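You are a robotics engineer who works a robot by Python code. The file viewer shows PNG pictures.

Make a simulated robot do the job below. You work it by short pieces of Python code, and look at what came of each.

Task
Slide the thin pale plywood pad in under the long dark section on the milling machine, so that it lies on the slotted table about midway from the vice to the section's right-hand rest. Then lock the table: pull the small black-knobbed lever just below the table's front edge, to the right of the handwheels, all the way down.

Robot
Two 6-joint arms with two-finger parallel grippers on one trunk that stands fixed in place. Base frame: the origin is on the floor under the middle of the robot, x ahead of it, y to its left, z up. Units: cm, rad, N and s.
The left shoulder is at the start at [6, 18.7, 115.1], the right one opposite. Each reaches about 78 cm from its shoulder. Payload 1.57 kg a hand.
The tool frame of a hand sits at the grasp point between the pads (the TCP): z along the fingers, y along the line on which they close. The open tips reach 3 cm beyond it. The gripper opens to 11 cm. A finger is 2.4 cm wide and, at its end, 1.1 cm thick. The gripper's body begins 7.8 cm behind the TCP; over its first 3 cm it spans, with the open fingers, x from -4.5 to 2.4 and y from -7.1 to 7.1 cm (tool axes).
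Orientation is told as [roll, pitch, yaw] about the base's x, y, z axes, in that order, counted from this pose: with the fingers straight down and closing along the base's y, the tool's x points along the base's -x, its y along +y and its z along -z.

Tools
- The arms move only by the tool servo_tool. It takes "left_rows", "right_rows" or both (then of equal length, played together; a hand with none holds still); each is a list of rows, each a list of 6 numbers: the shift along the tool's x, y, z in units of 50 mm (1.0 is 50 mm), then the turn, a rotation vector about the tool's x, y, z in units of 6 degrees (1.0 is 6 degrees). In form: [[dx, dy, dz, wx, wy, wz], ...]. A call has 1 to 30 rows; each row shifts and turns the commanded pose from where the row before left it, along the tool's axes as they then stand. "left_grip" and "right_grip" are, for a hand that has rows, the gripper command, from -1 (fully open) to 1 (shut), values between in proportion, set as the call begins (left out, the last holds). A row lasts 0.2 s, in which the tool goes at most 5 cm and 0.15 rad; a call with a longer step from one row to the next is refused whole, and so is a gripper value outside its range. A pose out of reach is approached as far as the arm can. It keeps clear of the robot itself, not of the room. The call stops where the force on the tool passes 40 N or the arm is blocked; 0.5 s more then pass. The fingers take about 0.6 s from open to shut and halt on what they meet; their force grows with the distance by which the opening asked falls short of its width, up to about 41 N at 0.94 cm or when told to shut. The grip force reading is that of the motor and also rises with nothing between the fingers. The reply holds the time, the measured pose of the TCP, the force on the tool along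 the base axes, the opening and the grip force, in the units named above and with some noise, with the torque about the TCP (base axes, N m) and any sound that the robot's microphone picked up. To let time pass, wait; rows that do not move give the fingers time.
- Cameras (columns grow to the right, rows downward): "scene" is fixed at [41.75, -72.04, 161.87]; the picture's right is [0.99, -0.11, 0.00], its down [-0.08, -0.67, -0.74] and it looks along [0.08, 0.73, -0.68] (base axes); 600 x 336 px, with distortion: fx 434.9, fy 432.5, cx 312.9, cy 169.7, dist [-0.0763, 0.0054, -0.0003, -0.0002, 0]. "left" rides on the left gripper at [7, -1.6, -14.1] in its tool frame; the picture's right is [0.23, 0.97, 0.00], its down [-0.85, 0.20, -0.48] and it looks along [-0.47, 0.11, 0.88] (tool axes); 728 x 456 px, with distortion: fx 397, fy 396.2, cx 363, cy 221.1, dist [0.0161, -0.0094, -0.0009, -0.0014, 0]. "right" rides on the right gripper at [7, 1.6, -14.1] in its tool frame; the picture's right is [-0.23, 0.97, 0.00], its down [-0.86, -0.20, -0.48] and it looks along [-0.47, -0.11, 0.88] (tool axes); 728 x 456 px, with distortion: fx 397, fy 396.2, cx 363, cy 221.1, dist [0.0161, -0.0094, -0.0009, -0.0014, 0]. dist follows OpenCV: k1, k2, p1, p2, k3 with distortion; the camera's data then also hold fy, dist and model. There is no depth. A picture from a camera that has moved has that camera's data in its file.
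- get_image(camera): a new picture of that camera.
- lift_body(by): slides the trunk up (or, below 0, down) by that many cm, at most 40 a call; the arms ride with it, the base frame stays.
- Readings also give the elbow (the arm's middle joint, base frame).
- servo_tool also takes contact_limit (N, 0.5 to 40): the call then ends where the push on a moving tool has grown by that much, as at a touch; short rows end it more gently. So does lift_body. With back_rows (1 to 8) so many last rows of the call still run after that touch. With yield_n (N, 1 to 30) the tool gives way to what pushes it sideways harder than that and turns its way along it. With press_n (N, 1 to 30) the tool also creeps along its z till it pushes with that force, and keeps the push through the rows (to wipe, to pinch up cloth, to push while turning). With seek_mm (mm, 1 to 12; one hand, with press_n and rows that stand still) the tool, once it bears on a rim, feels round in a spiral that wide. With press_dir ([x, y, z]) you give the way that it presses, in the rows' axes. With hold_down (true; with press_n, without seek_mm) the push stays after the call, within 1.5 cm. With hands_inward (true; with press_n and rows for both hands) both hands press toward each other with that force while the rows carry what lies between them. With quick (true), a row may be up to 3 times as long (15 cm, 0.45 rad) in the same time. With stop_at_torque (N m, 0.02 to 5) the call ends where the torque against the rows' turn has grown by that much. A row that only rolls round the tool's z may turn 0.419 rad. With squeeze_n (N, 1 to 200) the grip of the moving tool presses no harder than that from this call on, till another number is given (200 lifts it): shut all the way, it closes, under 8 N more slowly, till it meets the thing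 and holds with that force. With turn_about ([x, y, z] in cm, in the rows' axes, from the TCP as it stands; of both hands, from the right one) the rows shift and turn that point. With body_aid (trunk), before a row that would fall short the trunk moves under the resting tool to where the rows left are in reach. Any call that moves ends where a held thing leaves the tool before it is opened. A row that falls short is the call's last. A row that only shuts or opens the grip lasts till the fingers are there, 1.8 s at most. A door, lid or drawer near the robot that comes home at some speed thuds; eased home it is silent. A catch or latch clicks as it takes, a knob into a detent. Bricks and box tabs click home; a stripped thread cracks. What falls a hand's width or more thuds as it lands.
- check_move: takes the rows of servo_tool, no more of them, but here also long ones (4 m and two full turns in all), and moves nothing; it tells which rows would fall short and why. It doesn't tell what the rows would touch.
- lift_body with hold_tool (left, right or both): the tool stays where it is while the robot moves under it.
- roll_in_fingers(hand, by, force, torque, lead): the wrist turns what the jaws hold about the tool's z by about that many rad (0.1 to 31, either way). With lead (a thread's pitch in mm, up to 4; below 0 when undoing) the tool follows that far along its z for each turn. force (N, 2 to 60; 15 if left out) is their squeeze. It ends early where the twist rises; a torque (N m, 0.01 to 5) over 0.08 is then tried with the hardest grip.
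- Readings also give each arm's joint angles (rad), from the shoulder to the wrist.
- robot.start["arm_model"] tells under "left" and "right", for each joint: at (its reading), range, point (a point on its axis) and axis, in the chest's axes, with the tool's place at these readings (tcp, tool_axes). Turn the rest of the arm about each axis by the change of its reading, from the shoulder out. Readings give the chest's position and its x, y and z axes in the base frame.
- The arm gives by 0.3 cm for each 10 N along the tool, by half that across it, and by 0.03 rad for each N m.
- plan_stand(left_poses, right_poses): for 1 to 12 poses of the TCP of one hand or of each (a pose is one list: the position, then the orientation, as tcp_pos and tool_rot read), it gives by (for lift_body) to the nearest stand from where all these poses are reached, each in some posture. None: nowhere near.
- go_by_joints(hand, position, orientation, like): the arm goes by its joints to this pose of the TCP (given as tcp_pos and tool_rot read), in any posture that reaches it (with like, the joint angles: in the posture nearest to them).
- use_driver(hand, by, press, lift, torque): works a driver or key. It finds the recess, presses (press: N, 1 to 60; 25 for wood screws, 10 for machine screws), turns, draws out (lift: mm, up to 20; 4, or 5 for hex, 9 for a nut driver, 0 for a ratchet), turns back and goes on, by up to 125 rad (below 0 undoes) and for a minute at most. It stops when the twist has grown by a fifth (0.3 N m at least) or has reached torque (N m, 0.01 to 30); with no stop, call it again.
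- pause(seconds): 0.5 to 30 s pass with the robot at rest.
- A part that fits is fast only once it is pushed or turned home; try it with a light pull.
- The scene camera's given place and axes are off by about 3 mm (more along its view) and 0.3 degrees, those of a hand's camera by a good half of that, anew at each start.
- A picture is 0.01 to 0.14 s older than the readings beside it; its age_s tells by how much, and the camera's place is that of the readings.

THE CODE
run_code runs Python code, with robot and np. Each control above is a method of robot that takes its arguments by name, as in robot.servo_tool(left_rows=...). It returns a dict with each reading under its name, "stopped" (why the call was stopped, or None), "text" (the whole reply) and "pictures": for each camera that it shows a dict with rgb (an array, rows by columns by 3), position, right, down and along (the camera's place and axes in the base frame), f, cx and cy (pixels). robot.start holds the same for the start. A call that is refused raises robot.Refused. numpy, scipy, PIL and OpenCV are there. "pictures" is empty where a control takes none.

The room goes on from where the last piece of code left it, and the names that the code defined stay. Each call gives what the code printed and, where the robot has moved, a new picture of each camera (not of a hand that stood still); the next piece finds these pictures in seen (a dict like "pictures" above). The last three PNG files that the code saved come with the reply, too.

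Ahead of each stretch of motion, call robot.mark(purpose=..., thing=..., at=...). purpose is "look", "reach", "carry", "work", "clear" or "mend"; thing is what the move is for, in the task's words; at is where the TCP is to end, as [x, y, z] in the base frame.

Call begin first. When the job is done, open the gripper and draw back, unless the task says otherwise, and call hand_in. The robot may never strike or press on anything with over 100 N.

Request:
begin()

```text
The code runs in /workdir/runs/start0.
time: 0.0
left_tcp_pos: [40.59, 2.36, 122.1]
left_tool_rot: [0.001, 0.002, 0.0]
left_ft_force: [0.8, 0.6, -0.4]
left_moment: [0.01, -0.03, -0.02]
left_grip_width: 11.01
left_grasp_force: 0.1
left_joint angles: [-0.44, 0.374, 0.0, 1.089, 0.0, 1.679, 0.44]
left_elbow: [18.12, 13.23, 140.27]
right_tcp_pos: [31.91, -34.45, 129.38]
right_tool_rot: [0.0, 0.0, 0.0]
right_ft_force: [-0.6, -0.4, 0.9]
right_moment: [0.02, -0.01, 0.01]
right_grip_width: 11.0
right_grasp_force: 0.1
right_joint angles: [0.543, 0.14, 0.0, 1.122, 0.0, 1.88, -0.543]
right_elbow: [12.23, -22.47, 143.0]
trunk travel left (down, up): [-67.9, 31.1]
chest position: [0.07, -0.11, 115.08]
chest axes: [[1.0, -0.0004, -0.0008], [0.0004, 1.0, 0.0008], [0.0008, -0.0008, 1.0]]
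at 0 s; pictures: scene, right, left
```

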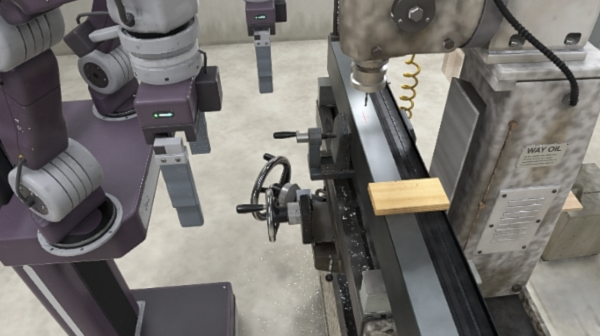

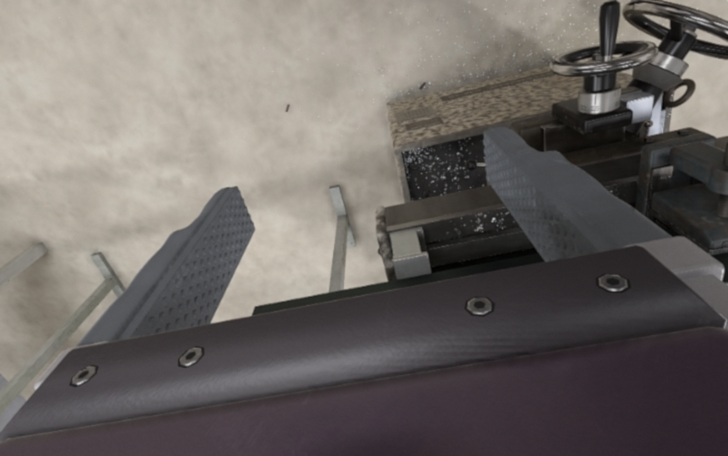

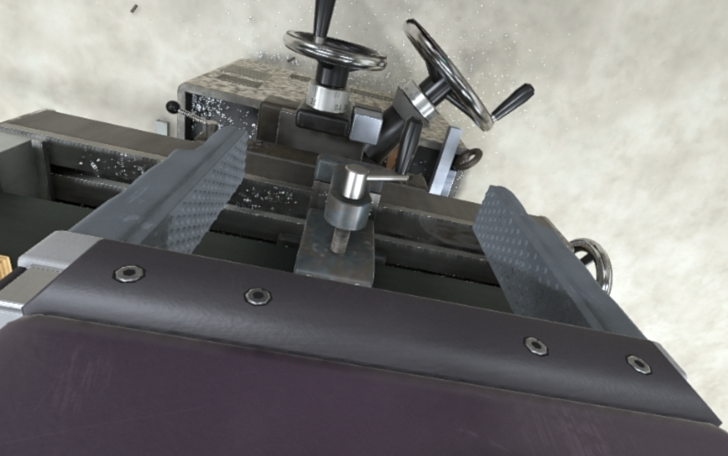

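```python
import cv2, json
from PIL import Image
S=robot.start
print(S.keys())
for k,v in S['pictures'].items():
    print(k,{a:(b if a!='rgb' else b.shape) for a,b in v.items()})
print(S['arm_model'])
def up(img,box,s,name):
    x0,y0,x1,y1=box
    im=cv2.resize(img[y0:y1,x0:x1],None,fx=s,fy=s,interpolation=cv2.INTER_CUBIC)
    Image.fromarray(im).save(name)
P0=S['pictures']
up(P0['scene']['rgb'],(220,90,520,336),4,'a.png')
up(P0['left']['rgb'],(0,0,400,330),3,'b.png')
up(P0['right']['rgb'],(340,0,728,330),3,'c.png')
```

```text
dict_keys(['stopped', 'text', 'time', 'left_tcp_pos', 'left_tool_rot', 'left_ft_force', 'left_moment', 'left_grip_width', 'left_grasp_force', 'left_joint angles', 'left_elbow', 'right_tcp_pos', 'right_tool_rot', 'right_ft_force', 'right_moment', 'right_grip_width', 'right_grasp_force', 'right_joint angles', 'right_elbow', 'trunk travel left (down, up)', 'chest position', 'chest axes', 'pictures', 'arm_model'])
scene {'position': array([ 41.75, -72.04, 161.87]), 'right': array([ 0.9935, -0.1135,  0.    ]), 'down': array([-0.0767, -0.6716, -0.737 ]), 'along': array([ 0.0837,  0.7322, -0.6759]), 'f': 434.9, 'cx': 312.9, 'cy': 169.7, 'fy': 432.5, 'dist': array([-0.0763,  0.0054, -0.0003, -0.0002,  0.    ]), 'model': 'radial', 'age_s': 0.098, 'rgb': (336, 600, 3)}
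right {'position': array([ 25.  , -32.86, 143.6 ]), 'right': array([2.283e-01, 9.736e-01, 5.000e-04]), 'down': array([ 0.8558, -0.201 ,  0.4766]), 'along': array([ 0.4642, -0.1084, -0.8791]), 'f': 397.0, 'cx': 363.0, 'cy': 221.1, 'fy': 396.2, 'dist': array([ 0.0161, -0.0094, -0.0009, -0.0014,  0.    ]), 'model': 'radial', 'age_s': 0.102, 'rgb': (456, 728, 3)}
left {'position': array([ 33.7 ,   0.72, 136.31]), 'right': array([-0.2259,  0.9741,  0.0029]), 'down': array([0.8563, 0.1973, 0.4772]), 'along': array([ 0.4644,  0.1103, -0.8788]), 'f': 397.0, 'cx': 363.0, 'cy': 221.1, 'fy': 396.2, 'dist': array([ 0.0161, -0.0094, -0.0009, -0.0014,  0.    ]), 'model': 'radial', 'age_s': 0.118, 'rgb': (456, 728, 3)}
{'left': {'at': [-0.44, 0.37385, 0.0, 1.08978, 0.0, 1.67813, 0.43947], 'range': [[-2.25147, 2.25147], [-0.31416, 2.70526], [0.0, 0.0], [0.03491, 2.56563], [-2.86234, 2.86234], [-0.95993, 2.00713], [-3.00197, 3.00197]], 'point': [[5.92, 18.82, -9.98], [5.91, 18.83, 0.02], [8.73, 17.51, 8.0], [18.14, 13.09, 25.41], [25.05, 9.84, 29.6], [40.42, 2.6, 31.45], [40.42, 2.6, 24.45]], 'axis': [[-0.0008, 0.0008, 1.0], [0.4259, 0.9048, -0.0004], [0.0, 0.0, 0.0], [0.4259, 0.9048, -0.0004], [-0.8995, 0.4234, -0.1082], [0.4259, 0.9048, -0.0004], [-0.0007, 0.0007, 1.0]], 'slides': [False, False, False, False, False, False, False], 'tcp': [40.44, 2.58, 7.15], 'tool_axes': [[-1.0, 0.0004, -0.0007], [0.0004, 1.0, -0.0007], [0.0007, -0.0007, -1.0]]}, 'right': {'at': [0.54262, 0.13893, 0.0, 1.12294, 0.0, 1.87955, -0.54227], 'range': [[-2.25147, 2.25147], [-0.31416, 2.70526], [0.0, 0.0], [0.03491, 2.56563], [-2.86234, 2.86234], [-0.95993, 2.00713], [-3.00197, 3.00197]], 'point': [[5.92, -18.65, -9.95], [5.91, -18.64, 0.05], [6.92, -19.25, 8.54], [12.11, -22.37, 27.89], [17.79, -25.8, 33.53],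 [31.73, -34.2, 38.74], [31.74, -34.21, 31.74]], 'axis': [[0.0008, -0.0008, -1.0], [0.5165, 0.8563, -0.0003], [0.0, 0.0, 0.0], [0.5165, 0.8563, -0.0003], [0.8156, -0.4918, 0.305], [0.5165, 0.8563, -0.0004], [0.0008, -0.0009, -1.0]], 'slides': [False, False, False, False, False, False, False], 'tcp': [31.75, -34.22, 14.44], 'tool_axes': [[-1.0, 0.0004, -0.0008], [0.0004, 1.0, -0.0009], [0.0008, -0.0009, -1.0]]}}
at 0 s; pictures: a.png, b.png, c.png
```

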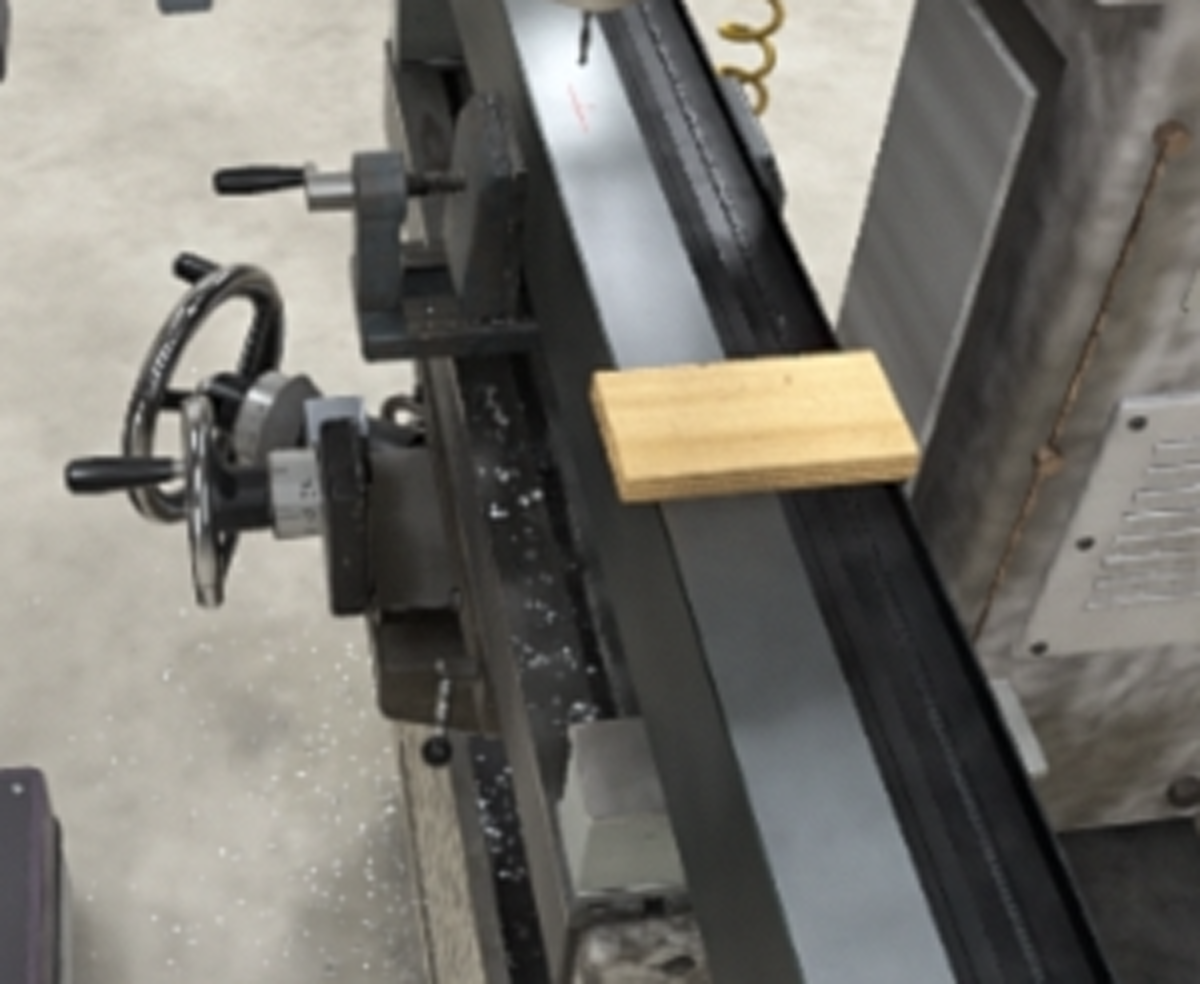

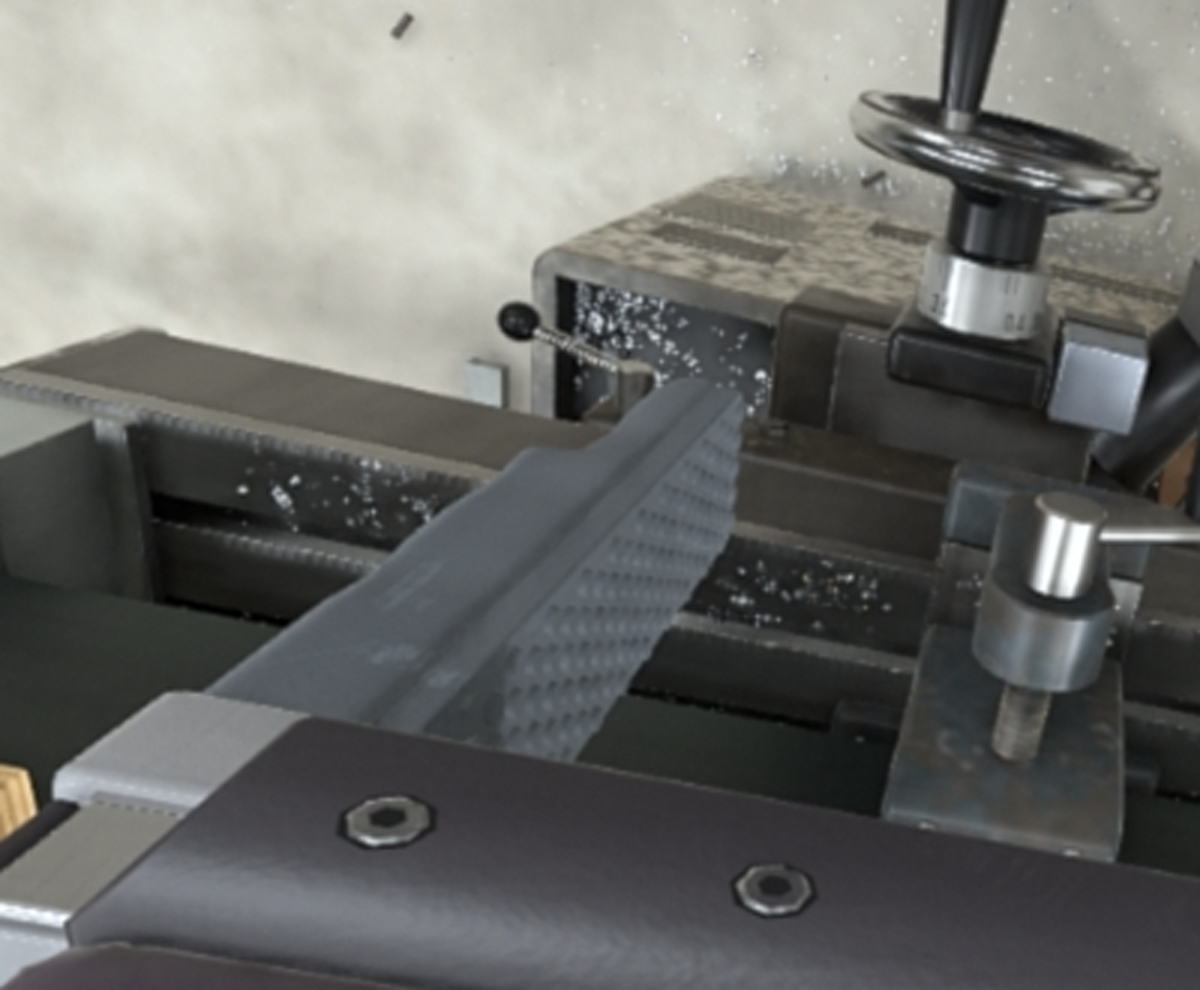

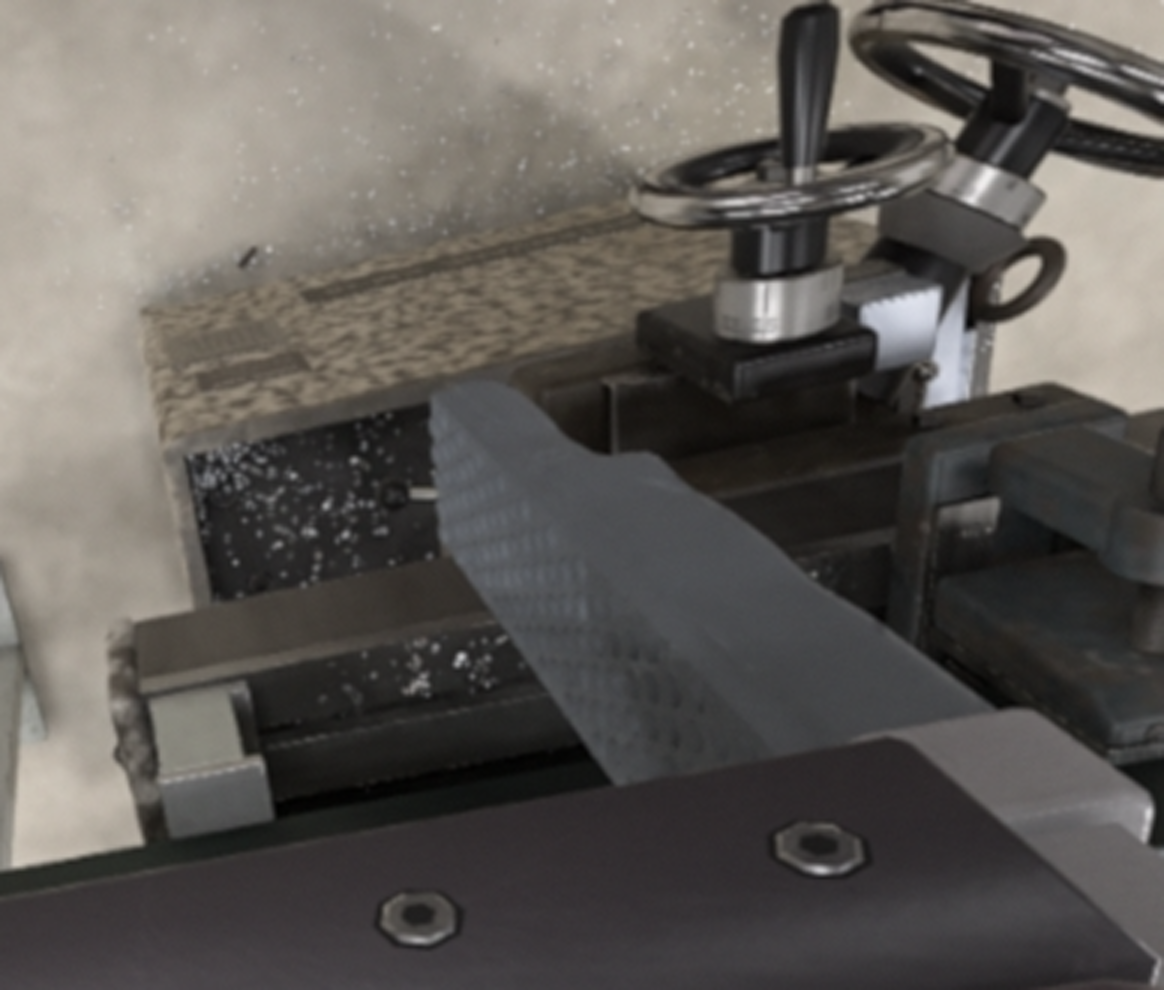

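```python
from scipy.spatial.transform import Rotation as Rot
np.set_printoptions(precision=2,suppress=True,linewidth=150)
def KK(c): return np.array([[c['f'],0,c['cx']],[0,c.get('fy',c['f']),c['cy']],[0,0,1.]])
def RC(c): 
    M=np.array([c['right'],c['down'],c['along']],float)
    u,s,vt=np.linalg.svd(M); return u@vt
def ray(c,uv):
    n=cv2.undistortPoints(np.array([[uv]],float),KK(c),np.array(c['dist'],float))[0,0]
    d=RC(c).T@np.array([n[0],n[1],1.]); return np.array(c['position'],float),d/np.linalg.norm(d)
def proj(c,P):
    P=np.atleast_2d(np.array(P,float)); q=(P-c['position'])@RC(c).T
    return cv2.projectPoints(q,np.zeros(3),np.zeros(3),KK(c),np.array(c['dist'],float))[0][:,0]
def tri(*obs):
    A=np.zeros((3,3));b=np.zeros(3);rs=[]
    for c,uv in obs:
        o,d=ray(c,uv);M=np.eye(3)-np.outer(d,d);A+=M;b+=M@o;rs.append((o,M))
    p=np.linalg.solve(A,b)
    return p,np.array([np.linalg.norm(M@(p-o)) for o,M in rs])
def onpl(c,uv,ax,val):
    o,d=ray(c,uv);return o+d*(val-o[ax])/d[ax]
def crop(c,box,s,name,pts=None,gamma=1.0,grid=None,lines=None):
    img=c['rgb'] if isinstance(c,dict) else c
    x0,y0,x1,y1=box
    im=cv2.resize(np.asarray(img,np.float32)[y0:y1,x0:x1],None,fx=s,fy=s,interpolation=cv2.INTER_CUBIC)
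    im=(255*(np.clip(im,0,255)/255)**gamma).astype(np.uint8).copy()
    f=lambda p:(int(round((p[0]-x0+.5)*s-.5)),int(round((p[1]-y0+.5)*s-.5)))
    if grid:
        for x in range((x0//grid+1)*grid,x1,grid):
            X=f((x,0))[0];cv2.line(im,(X,0),(X,10),(255,255,0),1);cv2.putText(im,str(x),(X-14,24),0,0.45,(255,255,0),1)
            for y in range((y0//grid+1)*grid,y1,grid): cv2.circle(im,f((x,y)),1,(0,255,255),-1)
        for y in range((y0//grid+1)*grid,y1,grid):
            Y=f((0,y))[1];cv2.line(im,(0,Y),(10,Y),(255,255,0),1);cv2.putText(im,str(y),(12,Y+4),0,0.45,(255,255,0),1)
    if pts is not None:
        for p in proj(c,pts): cv2.circle(im,f(p),3,(255,0,0),1)
    if lines is not None:
        for a,b in lines:
            q=proj(c,np.linspace(a,b,12))
            for i in range(11): cv2.line(im,f(q[i]),f(q[i+1]),(255,0,0),1)
    Image.fromarray(im).save(name)
def avg(cam,n=6):
    ims=[]
    for i in range(n):
        r=robot.get_image(camera=cam); c=r['pictures'][cam]; ims.append(c['rgb'].astype(np.float32))
    c=dict(c); c['rgb']=np.mean(ims,0); return c
sc=avg('scene'); L0=avg('left'); R0=avg('right')
crop(sc,(290,160,460,336),6,'a.png',gamma=0.65,grid=10)
crop(L0,(0,80,240,300),5,'b.png',gamma=0.65,grid=20)
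crop(R0,(360,130,560,300),6,'c.png',gamma=0.65,grid=20)
```

```text
at 0 s; pictures: a.png, b.png, c.png
```

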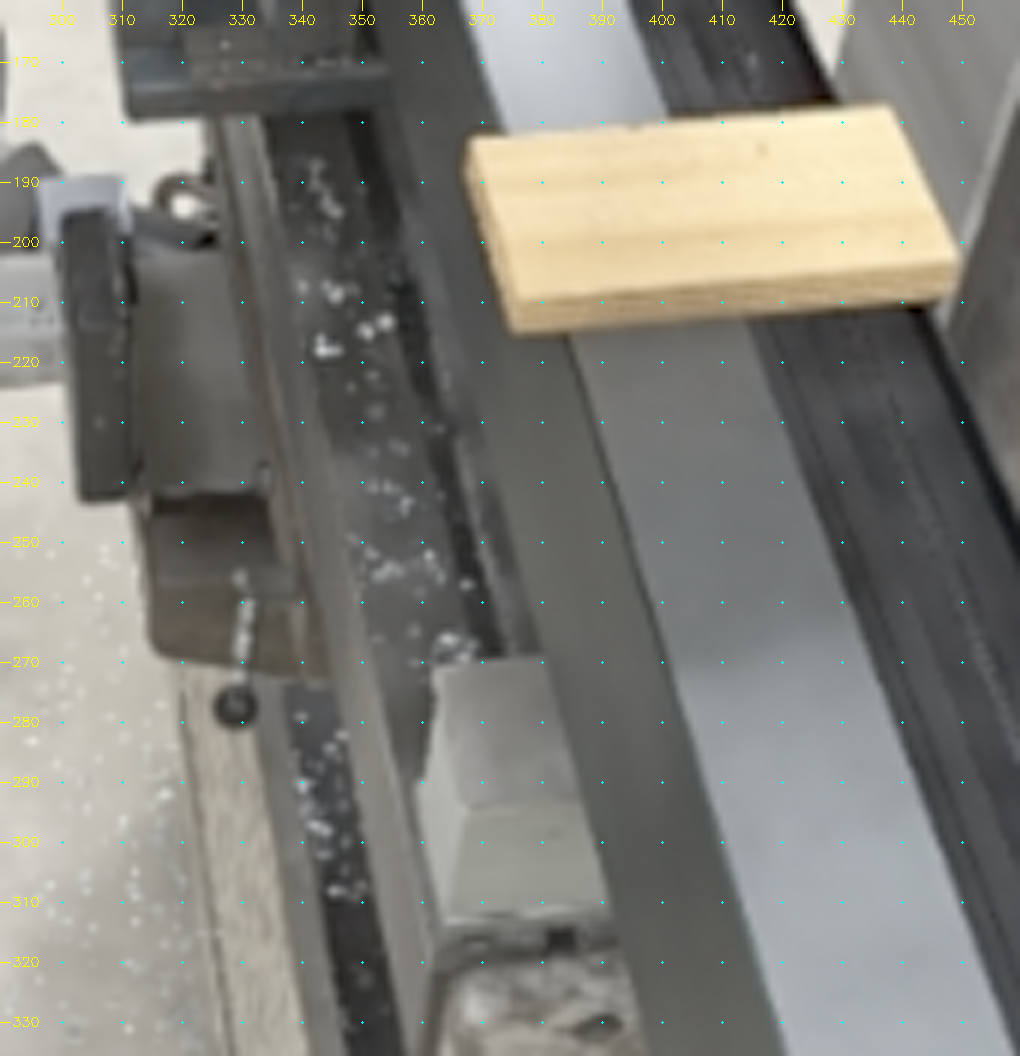

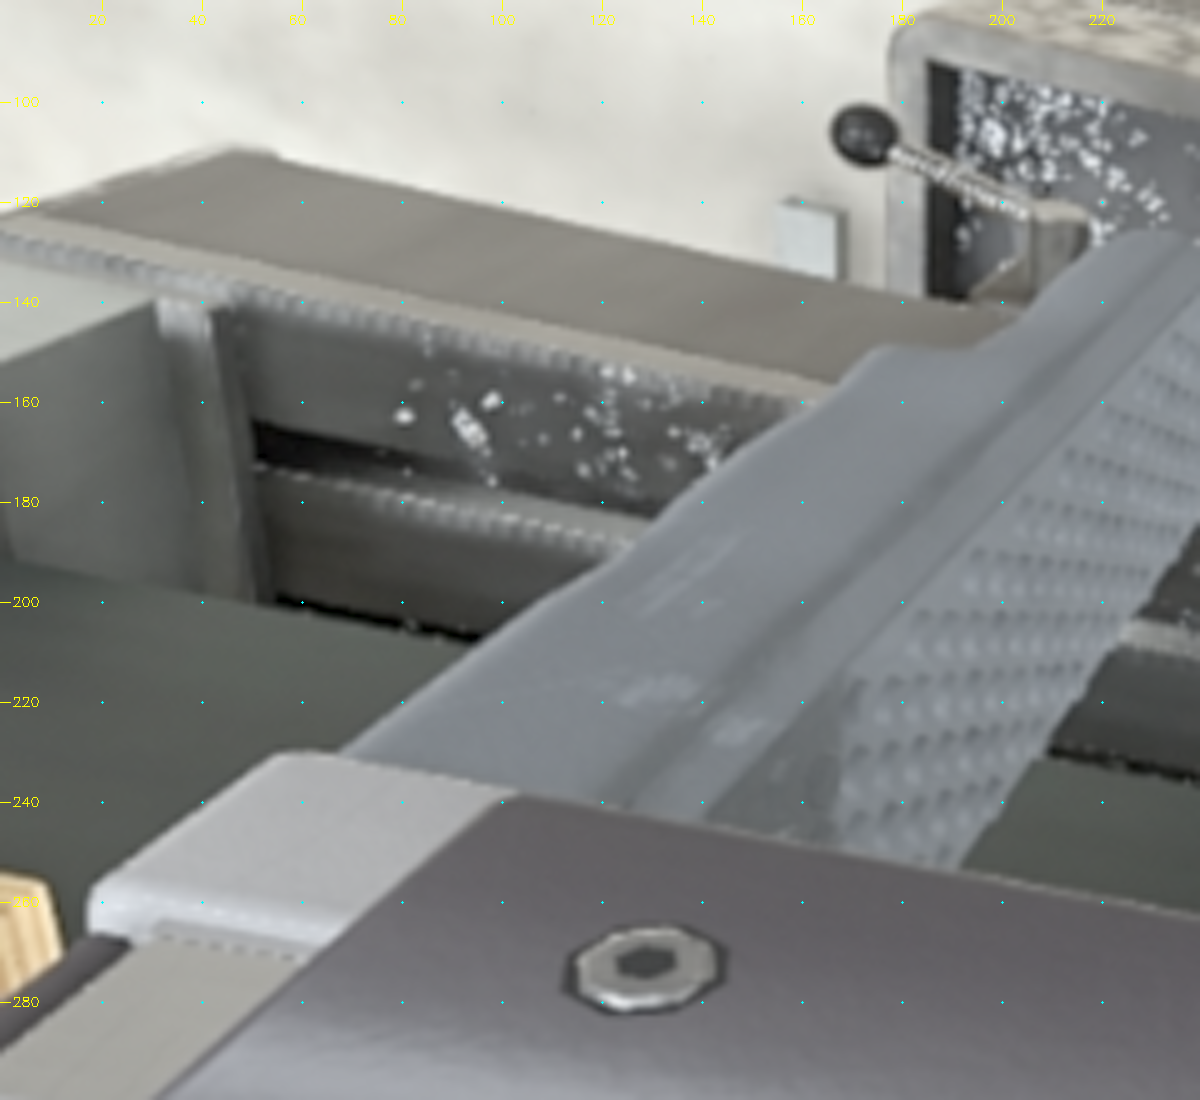

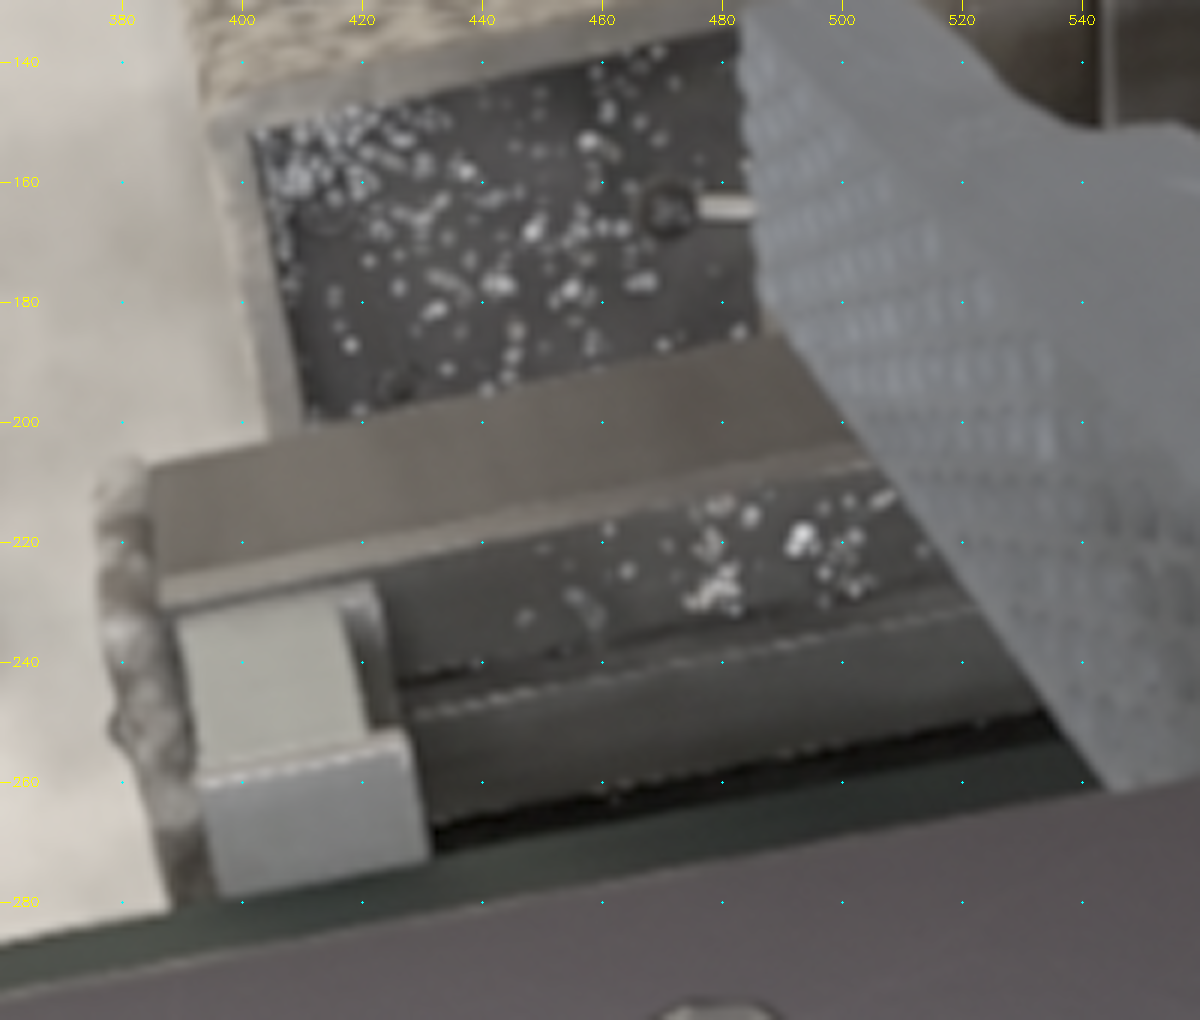

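```python
print('knob',tri((sc,(328.8,277.5)),(L0,(172.5,106.5)),(R0,(471.3,164.5))))
print('knob LR',tri((L0,(172.5,106.5)),(R0,(471.3,164.5))))
print('pivot',tri((sc,(330.5,256)),(L0,(211,122))))
print('pad corner bottom',tri((sc,(367.5,189)),(L0,(8.5,255.5))))
print('rest top front-left',tri((sc,(362.5,270.5)),(R0,(426.5,252))))
print('rest top front-right',tri((sc,(367,294)),(R0,(393,259.5))))
print('rest bottom front-right',tri((sc,(363.5,313)),(R0,(389.5,233)),))
print('rest bottom front-left',tri((R0,(416,229)),(L0,(31,140)),(sc,(359,291))))
print('table corner low',tri((R0,(384.5,207.5)),(L0,(46,110))))
print('table corner up',tri((R0,(386.3,226.5)),(L0,(6,122.5))))
crop(sc,(260,90,420,230),7,'a.png',gamma=0.65,grid=10)
crop(L0,(220,110,440,300),5,'b.png',gamma=0.65,grid=20)
crop(R0,(540,90,728,280),6,'c.png',gamma=0.65,grid=20)
```

```text
knob (array([ 50.9 , -20.85,  82.98]), array([0.15, 0.11, 0.12]))
knob LR (array([ 50.92, -20.92,  82.75]), array([0.06, 0.06]))
pivot (array([ 51.84, -15.65,  83.45]), array([0.27, 0.27]))
pad corner bottom (array([ 56.63, -22.01, 110.29]), array([0.05, 0.05]))
rest top front-left (array([ 54.73, -31.1 ,  99.79]), array([0.2, 0.2]))
rest top front-right (array([ 54.64, -35.67,  99.97]), array([0.07, 0.07]))
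rest bottom front-right (array([ 54.5 , -35.61,  93.52]), array([0.24, 0.24]))
rest bottom front-left (array([ 54.55, -31.5 ,  93.72]), array([0.39, 0.14, 0.32]))
table corner low (array([ 54.65, -36.09,  84.11]), array([0.05, 0.05]))
table corner up (array([ 54.6 , -36.12,  90.63]), array([0.08, 0.08]))
at 0 s; pictures: a.png, b.png, c.png
```

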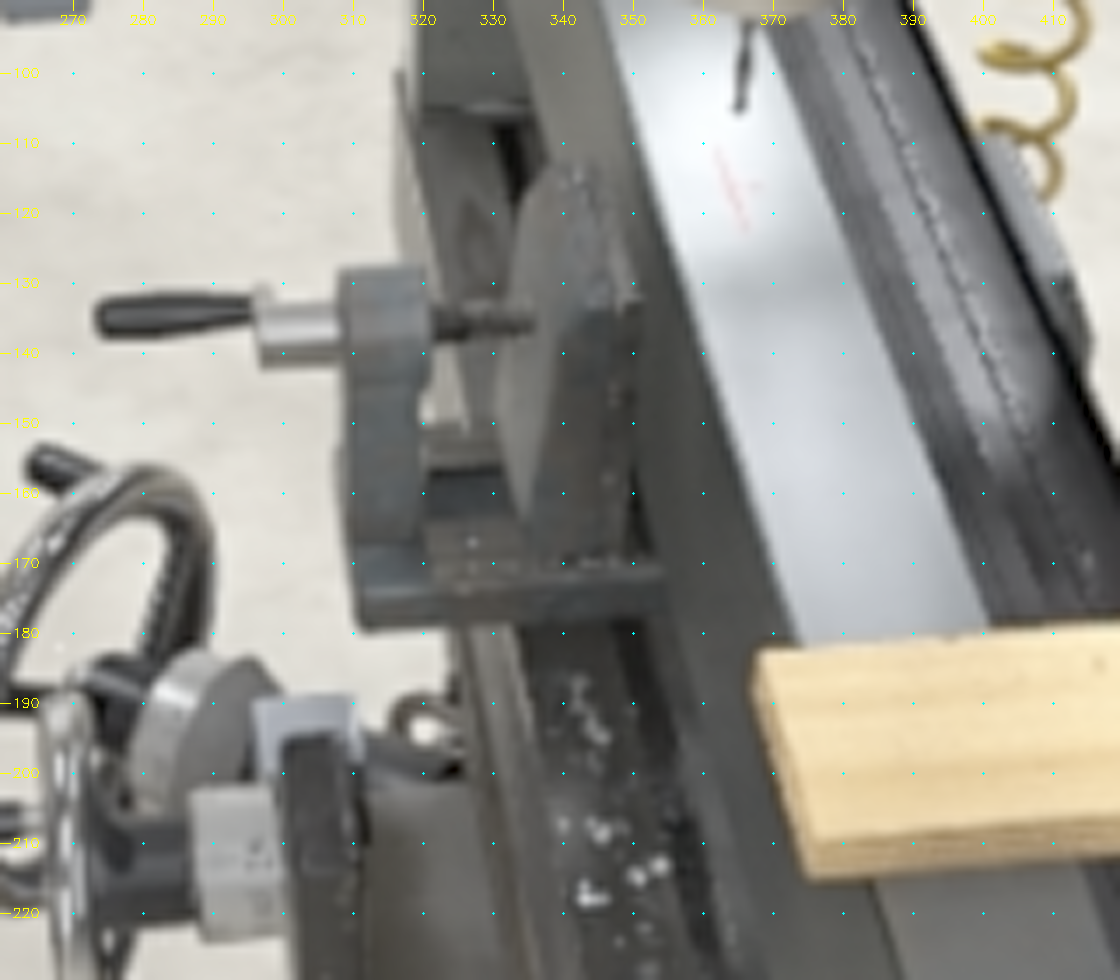

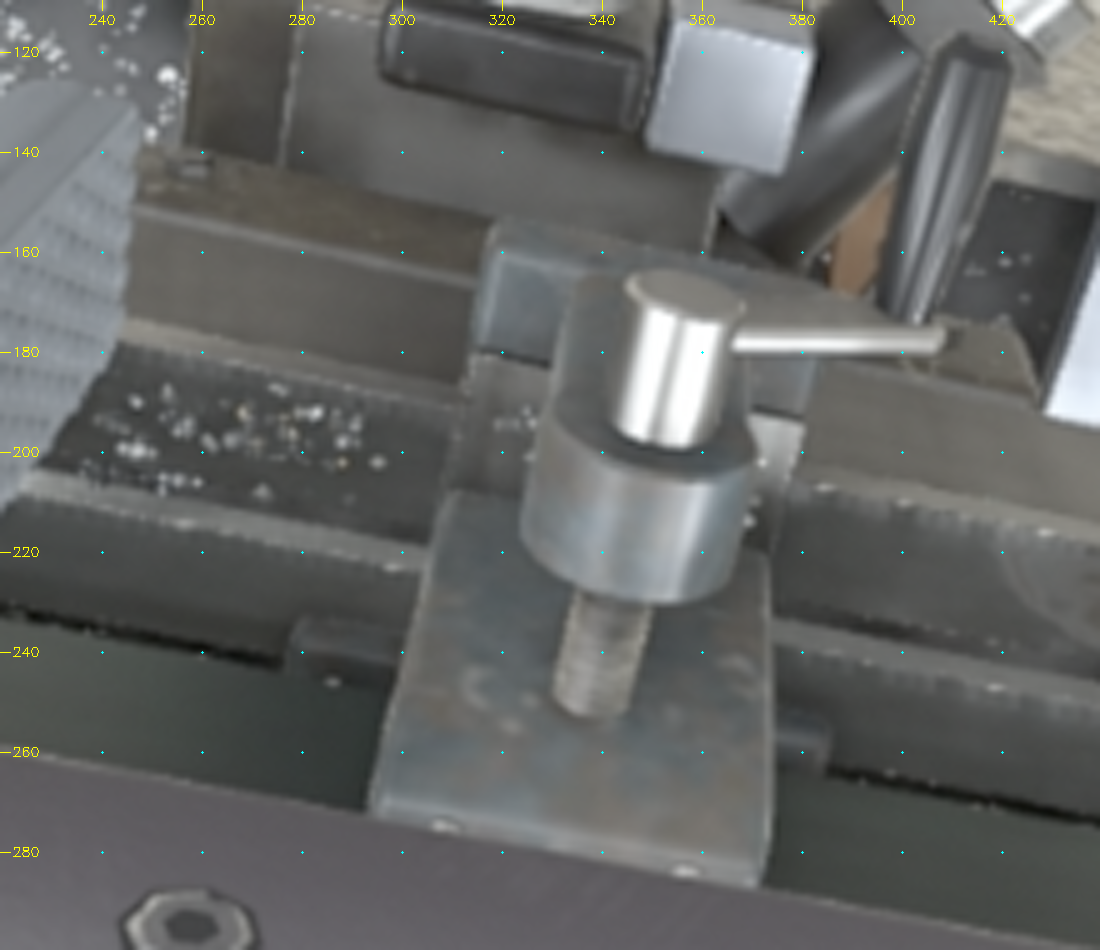

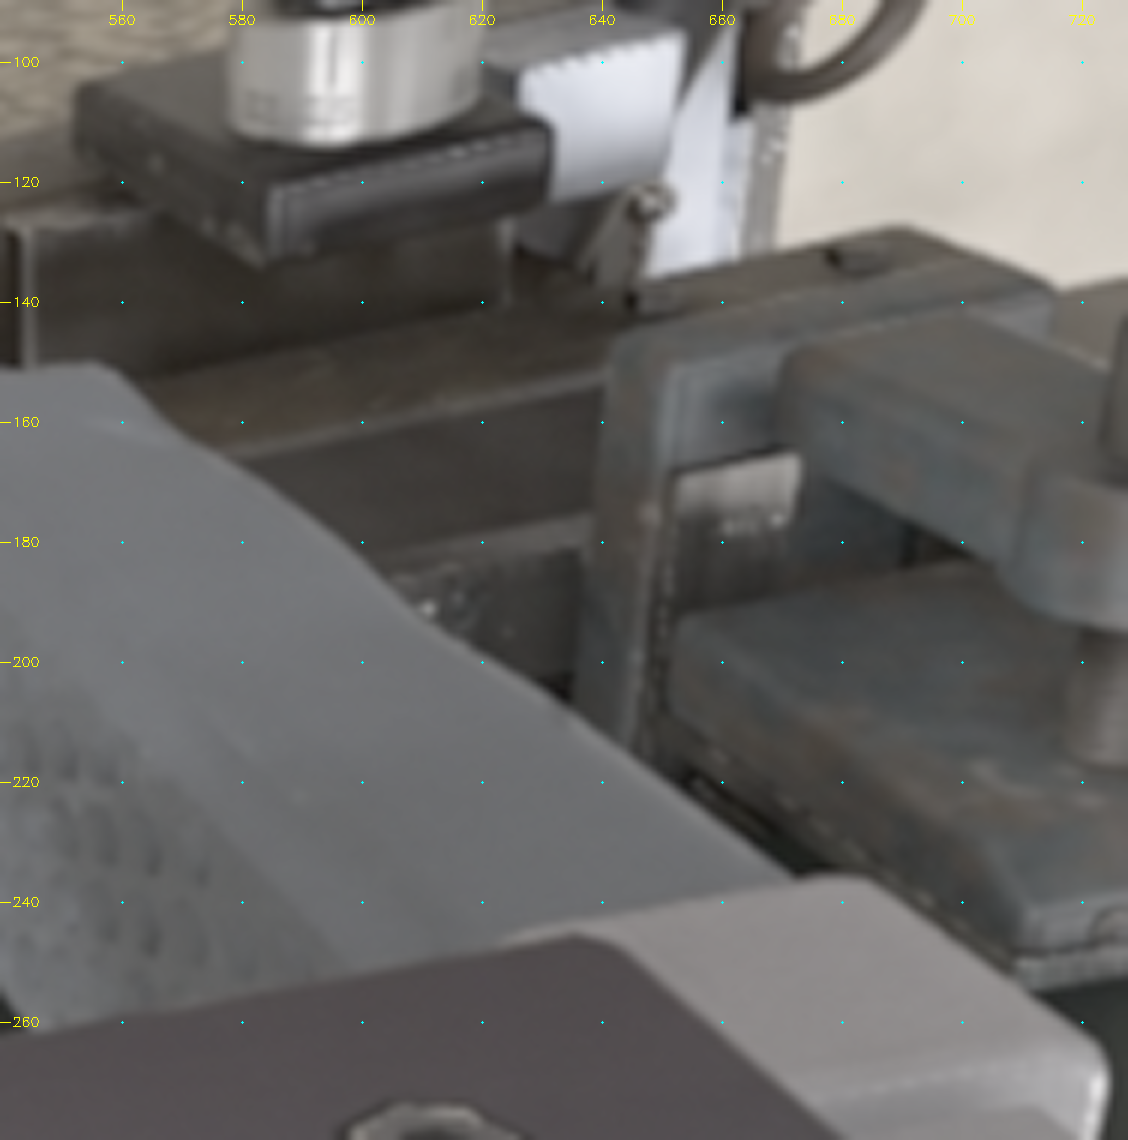

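```python
print('chip1',tri((L0,(80.5,162.7)),(R0,(464.3,224.7))))
print('chip1b',tri((L0,(80.5,162.7)),(R0,(447.3,232.5))))
for l in [(80.5,162.7),(98,159.7),(93,165)]:
    for r in [(447.3,232.5),(464.3,224.7),(457,231),(485,215.5),(493,219.5),(479,227),(461,217.5)]:
        p,e=tri((L0,l),(R0,r))
        if e[0]<0.3: print(l,r,p,e)
print('vice base corner bottom',tri((sc,(311,179.5)),(R0,(642,147)),(L0,(318,153.5))))
print('vice base corner top',tri((sc,(310.5,174)),(R0,(650,153)),(L0,(317,160))))
print('vice jaw top',tri((sc,(341,134)),(R0,(710,241)),(L0,(294,268))))
for z in (92,92.5,93):
    print(z,'front edge',[onpl(R0,u,2,z) for u in [(387,231.5),(504,207),(636,181)]],[onpl(L0,u,2,z) for u in [(45,141),(244,178.5),(310,191)]], [onpl(sc,u,2,z) for u in [(333,179),(363,313)]])
    print('  slot', [onpl(R0,u,2,z) for u in [(427,242.5),(428,249),(432,267)]],[onpl(L0,u,2,z) for u in [(50,164),(51,173),(55,198.5)]])
for z in (110,110.3,111.5,111.8):
    print(z,'pad top',[onpl(sc,u,2,z) for u in [(368,182.5),(438,177),(450,203),(375.5,209)]],'bottom',[onpl(sc,u,2,z) for u in [(367.3,189),(448.5,209),(375,215.3)]])
print('section top edges z110.3',[onpl(sc,u,2,110.3) for u in [(346,91),(374,181),(385,216),(421,335),(393,160),(401,179),(414,214),(458,335),(421,160),(429,176),(444,211),(459,245)]])
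```

```text
chip1 (array([ 54.76, -25.23,  95.31]), array([0.41, 0.41]))
chip1b (array([ 56.86, -27.36,  92.24]), array([0.03, 0.03]))
(80.5, 162.7) (447.3, 232.5) [ 56.86 -27.36  92.24] [0.03 0.03]
(80.5, 162.7) (457, 231) [ 55.84 -26.17  94.08] [0.02 0.02]
(80.5, 162.7) (479, 227) [ 53.76 -23.76  97.77] [0.15 0.15]
(98, 159.7) (464.3, 224.7) [ 55.59 -24.88  93.09] [0.03 0.03]
(98, 159.7) (493, 219.5) [ 52.93 -21.92  97.96] [0.15 0.15]
(98, 159.7) (479, 227) [ 54.48 -23.37  95.82] [0.27 0.27]
(93, 165) (447.3, 232.5) [ 57.91 -27.16  90.39] [0.12 0.12]
(93, 165) (457, 231) [ 56.81 -25.94  92.37] [0.07 0.07]
(93, 165) (479, 227) [ 54.57 -23.48  96.33] [0.08 0.08]
vice base corner bottom (array([49.36, -0.79, 92.96]), array([0.14, 0.07, 0.12]))
vice base corner top (array([49.43, -0.79, 94.75]), array([0.1 , 0.19, 0.11]))
vice jaw top (array([ 56.03,  -0.67, 105.82]), array([0.24, 0.16, 0.11]))
92 front edge [array([ 54.8 , -36.12,  92.  ]), array([ 54.66, -18.78,  92.  ]), array([54.78, -0.6 , 92.  ])] [array([ 55.14, -31.11,  92.  ]), array([54.65, -8.89, 92.  ]), array([54.49, -0.95, 92.  ])] [array([54.67, -0.07, 92.  ]), array([ 54.9, -34.6,  92. ])]
  slot [array([ 58.09, -30.58,  92.  ]), array([ 59.29, -30.61,  92.  ]), array([ 62.77, -30.51,  92.  ])] [array([ 57.93, -30.95,  92.  ]), array([ 59.09, -30.99,  92.  ]), array([ 62.5 , -30.98,  92.  ])]
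92.5 front edge [array([ 54.51, -36.09,  92.5 ]), array([ 54.37, -18.92,  92.5 ]), array([54.49, -0.91, 92.5 ])] [array([ 54.9 , -30.75,  92.5 ]), array([54.42, -8.79, 92.5 ]), array([54.26, -0.93, 92.5 ])] [array([54.58, -0.59, 92.5 ]), array([ 54.8 , -34.87,  92.5 ])]
  slot [array([ 57.77, -30.6 ,  92.5 ]), array([ 58.96, -30.63,  92.5 ]), array([ 62.41, -30.53,  92.5 ])] [array([ 57.66, -30.59,  92.5 ]), array([ 58.8 , -30.63,  92.5 ]), array([ 62.18, -30.62,  92.5 ])]
93 front edge [array([ 54.22, -36.06,  93.  ]), array([ 54.08, -19.06,  93.  ]), array([54.21, -1.22, 93.  ])] [array([ 54.66, -30.39,  93.  ]), array([54.18, -8.68, 93.  ]), array([54.02, -0.92, 93.  ])] [array([54.49, -1.1 , 93.  ]), array([ 54.71, -35.14,  93.  ])]
  slot [array([ 57.45, -30.62,  93.  ]), array([ 58.63, -30.65,  93.  ]), array([ 62.04, -30.55,  93.  ])] [array([ 57.38, -30.23,  93.  ]), array([ 58.52, -30.28,  93.  ]), array([ 61.85, -30.26,  93.  ])]
110 pad top [array([ 57.17, -20.16, 110.  ]), array([ 69.63, -20.21, 110.  ]), array([ 69.59, -26.48, 110.  ]), array([ 57.11, -26.34, 110.  ])] bottom [array([ 56.73, -21.7 , 110.  ]), array([ 68.89, -27.74, 110.  ]), array([ 56.74, -27.66, 110.  ])]
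110.3 pad top [array([ 57.08, -20.46, 110.3 ]), array([ 69.47, -20.51, 110.3 ]), array([ 69.43, -26.74, 110.3 ]), array([ 57.02, -26.6 , 110.3 ])] bottom [array([ 56.64, -21.99, 110.3 ]), array([ 68.74, -28.  , 110.3 ]), array([ 56.65, -27.92, 110.3 ])]
111.5 pad top [array([ 56.73, -21.66, 111.5 ]), array([ 68.82, -21.71, 111.5 ]), array([ 68.79, -27.8 , 111.5 ]), array([ 56.67, -27.66, 111.5 ])] bottom [array([ 56.3 , -23.15, 111.5 ]), array([ 68.11, -29.02, 111.5 ]), array([ 56.3 , -28.94, 111.5 ])]
111.8 pad top [array([ 56.64, -21.96, 111.8 ]), array([ 68.66, -22.01, 111.8 ]), array([ 68.63, -28.06, 111.8 ]), array([ 56.58, -27.93, 111.8 ])] bottom [array([ 56.21, -23.45, 111.8 ]), array([ 67.95, -29.28, 111.8 ]), array([ 56.22, -29.2 , 111.8 ])]
section top edges z110.3 [array([ 58.28,   8.55, 110.3 ]), array([ 58.18, -20.21, 110.3 ]), array([ 58.19, -28.25, 110.3 ]), array([ 58.09, -48.33, 110.3 ]), array([ 62.78, -15.23, 110.3 ]), array([ 62.92, -20.26, 110.3 ]), array([ 62.87, -28.38, 110.3 ]), array([ 62.74, -48.95, 110.3 ]), array([ 67.84, -15.8 , 110.3 ]), array([ 67.98, -20.08, 110.3 ]), array([ 67.86, -28.33, 110.3 ]), array([ 67.85, -35.22, 110.3 ])]
at 0 s; pictures: none, as the robot has not moved
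```

```python
print('section bottom', [onpl(L0,u,0,58.2) for u in [(3,191.5),(50,200.3),(208,232),(275,243.5)]],[onpl(R0,u,0,58.2) for u in [(365,286),(431,273)]])
crop(sc,(110,0,300,240),4,'a.png',gamma=0.7,grid=20,pts=[R0['position'],S['right_tcp_pos'],S['left_tcp_pos']]+[np.array(S['right_tcp_pos'])+[a,b,c] for a in (4.5,-2.4) for b in (7.1,-7.1) for c in (7.8,10.8)])
crop(sc,(225,140,345,260),8,'b.png',gamma=0.7,grid=10)
crop(R0,(530,0,728,150),6,'c.png',gamma=0.7,grid=20)
```

```text
section bottom [array([ 58.2 , -30.83,  99.16]), array([ 58.2 , -26.4 ,  99.13]), array([ 58.2 , -10.48,  99.43]), array([58.2 , -3.38, 99.2 ])] [array([ 58.2 , -40.34,  99.68]), array([ 58.2 , -31.13,  99.55])]
at 0 s; pictures: a.png, b.png, c.png
```

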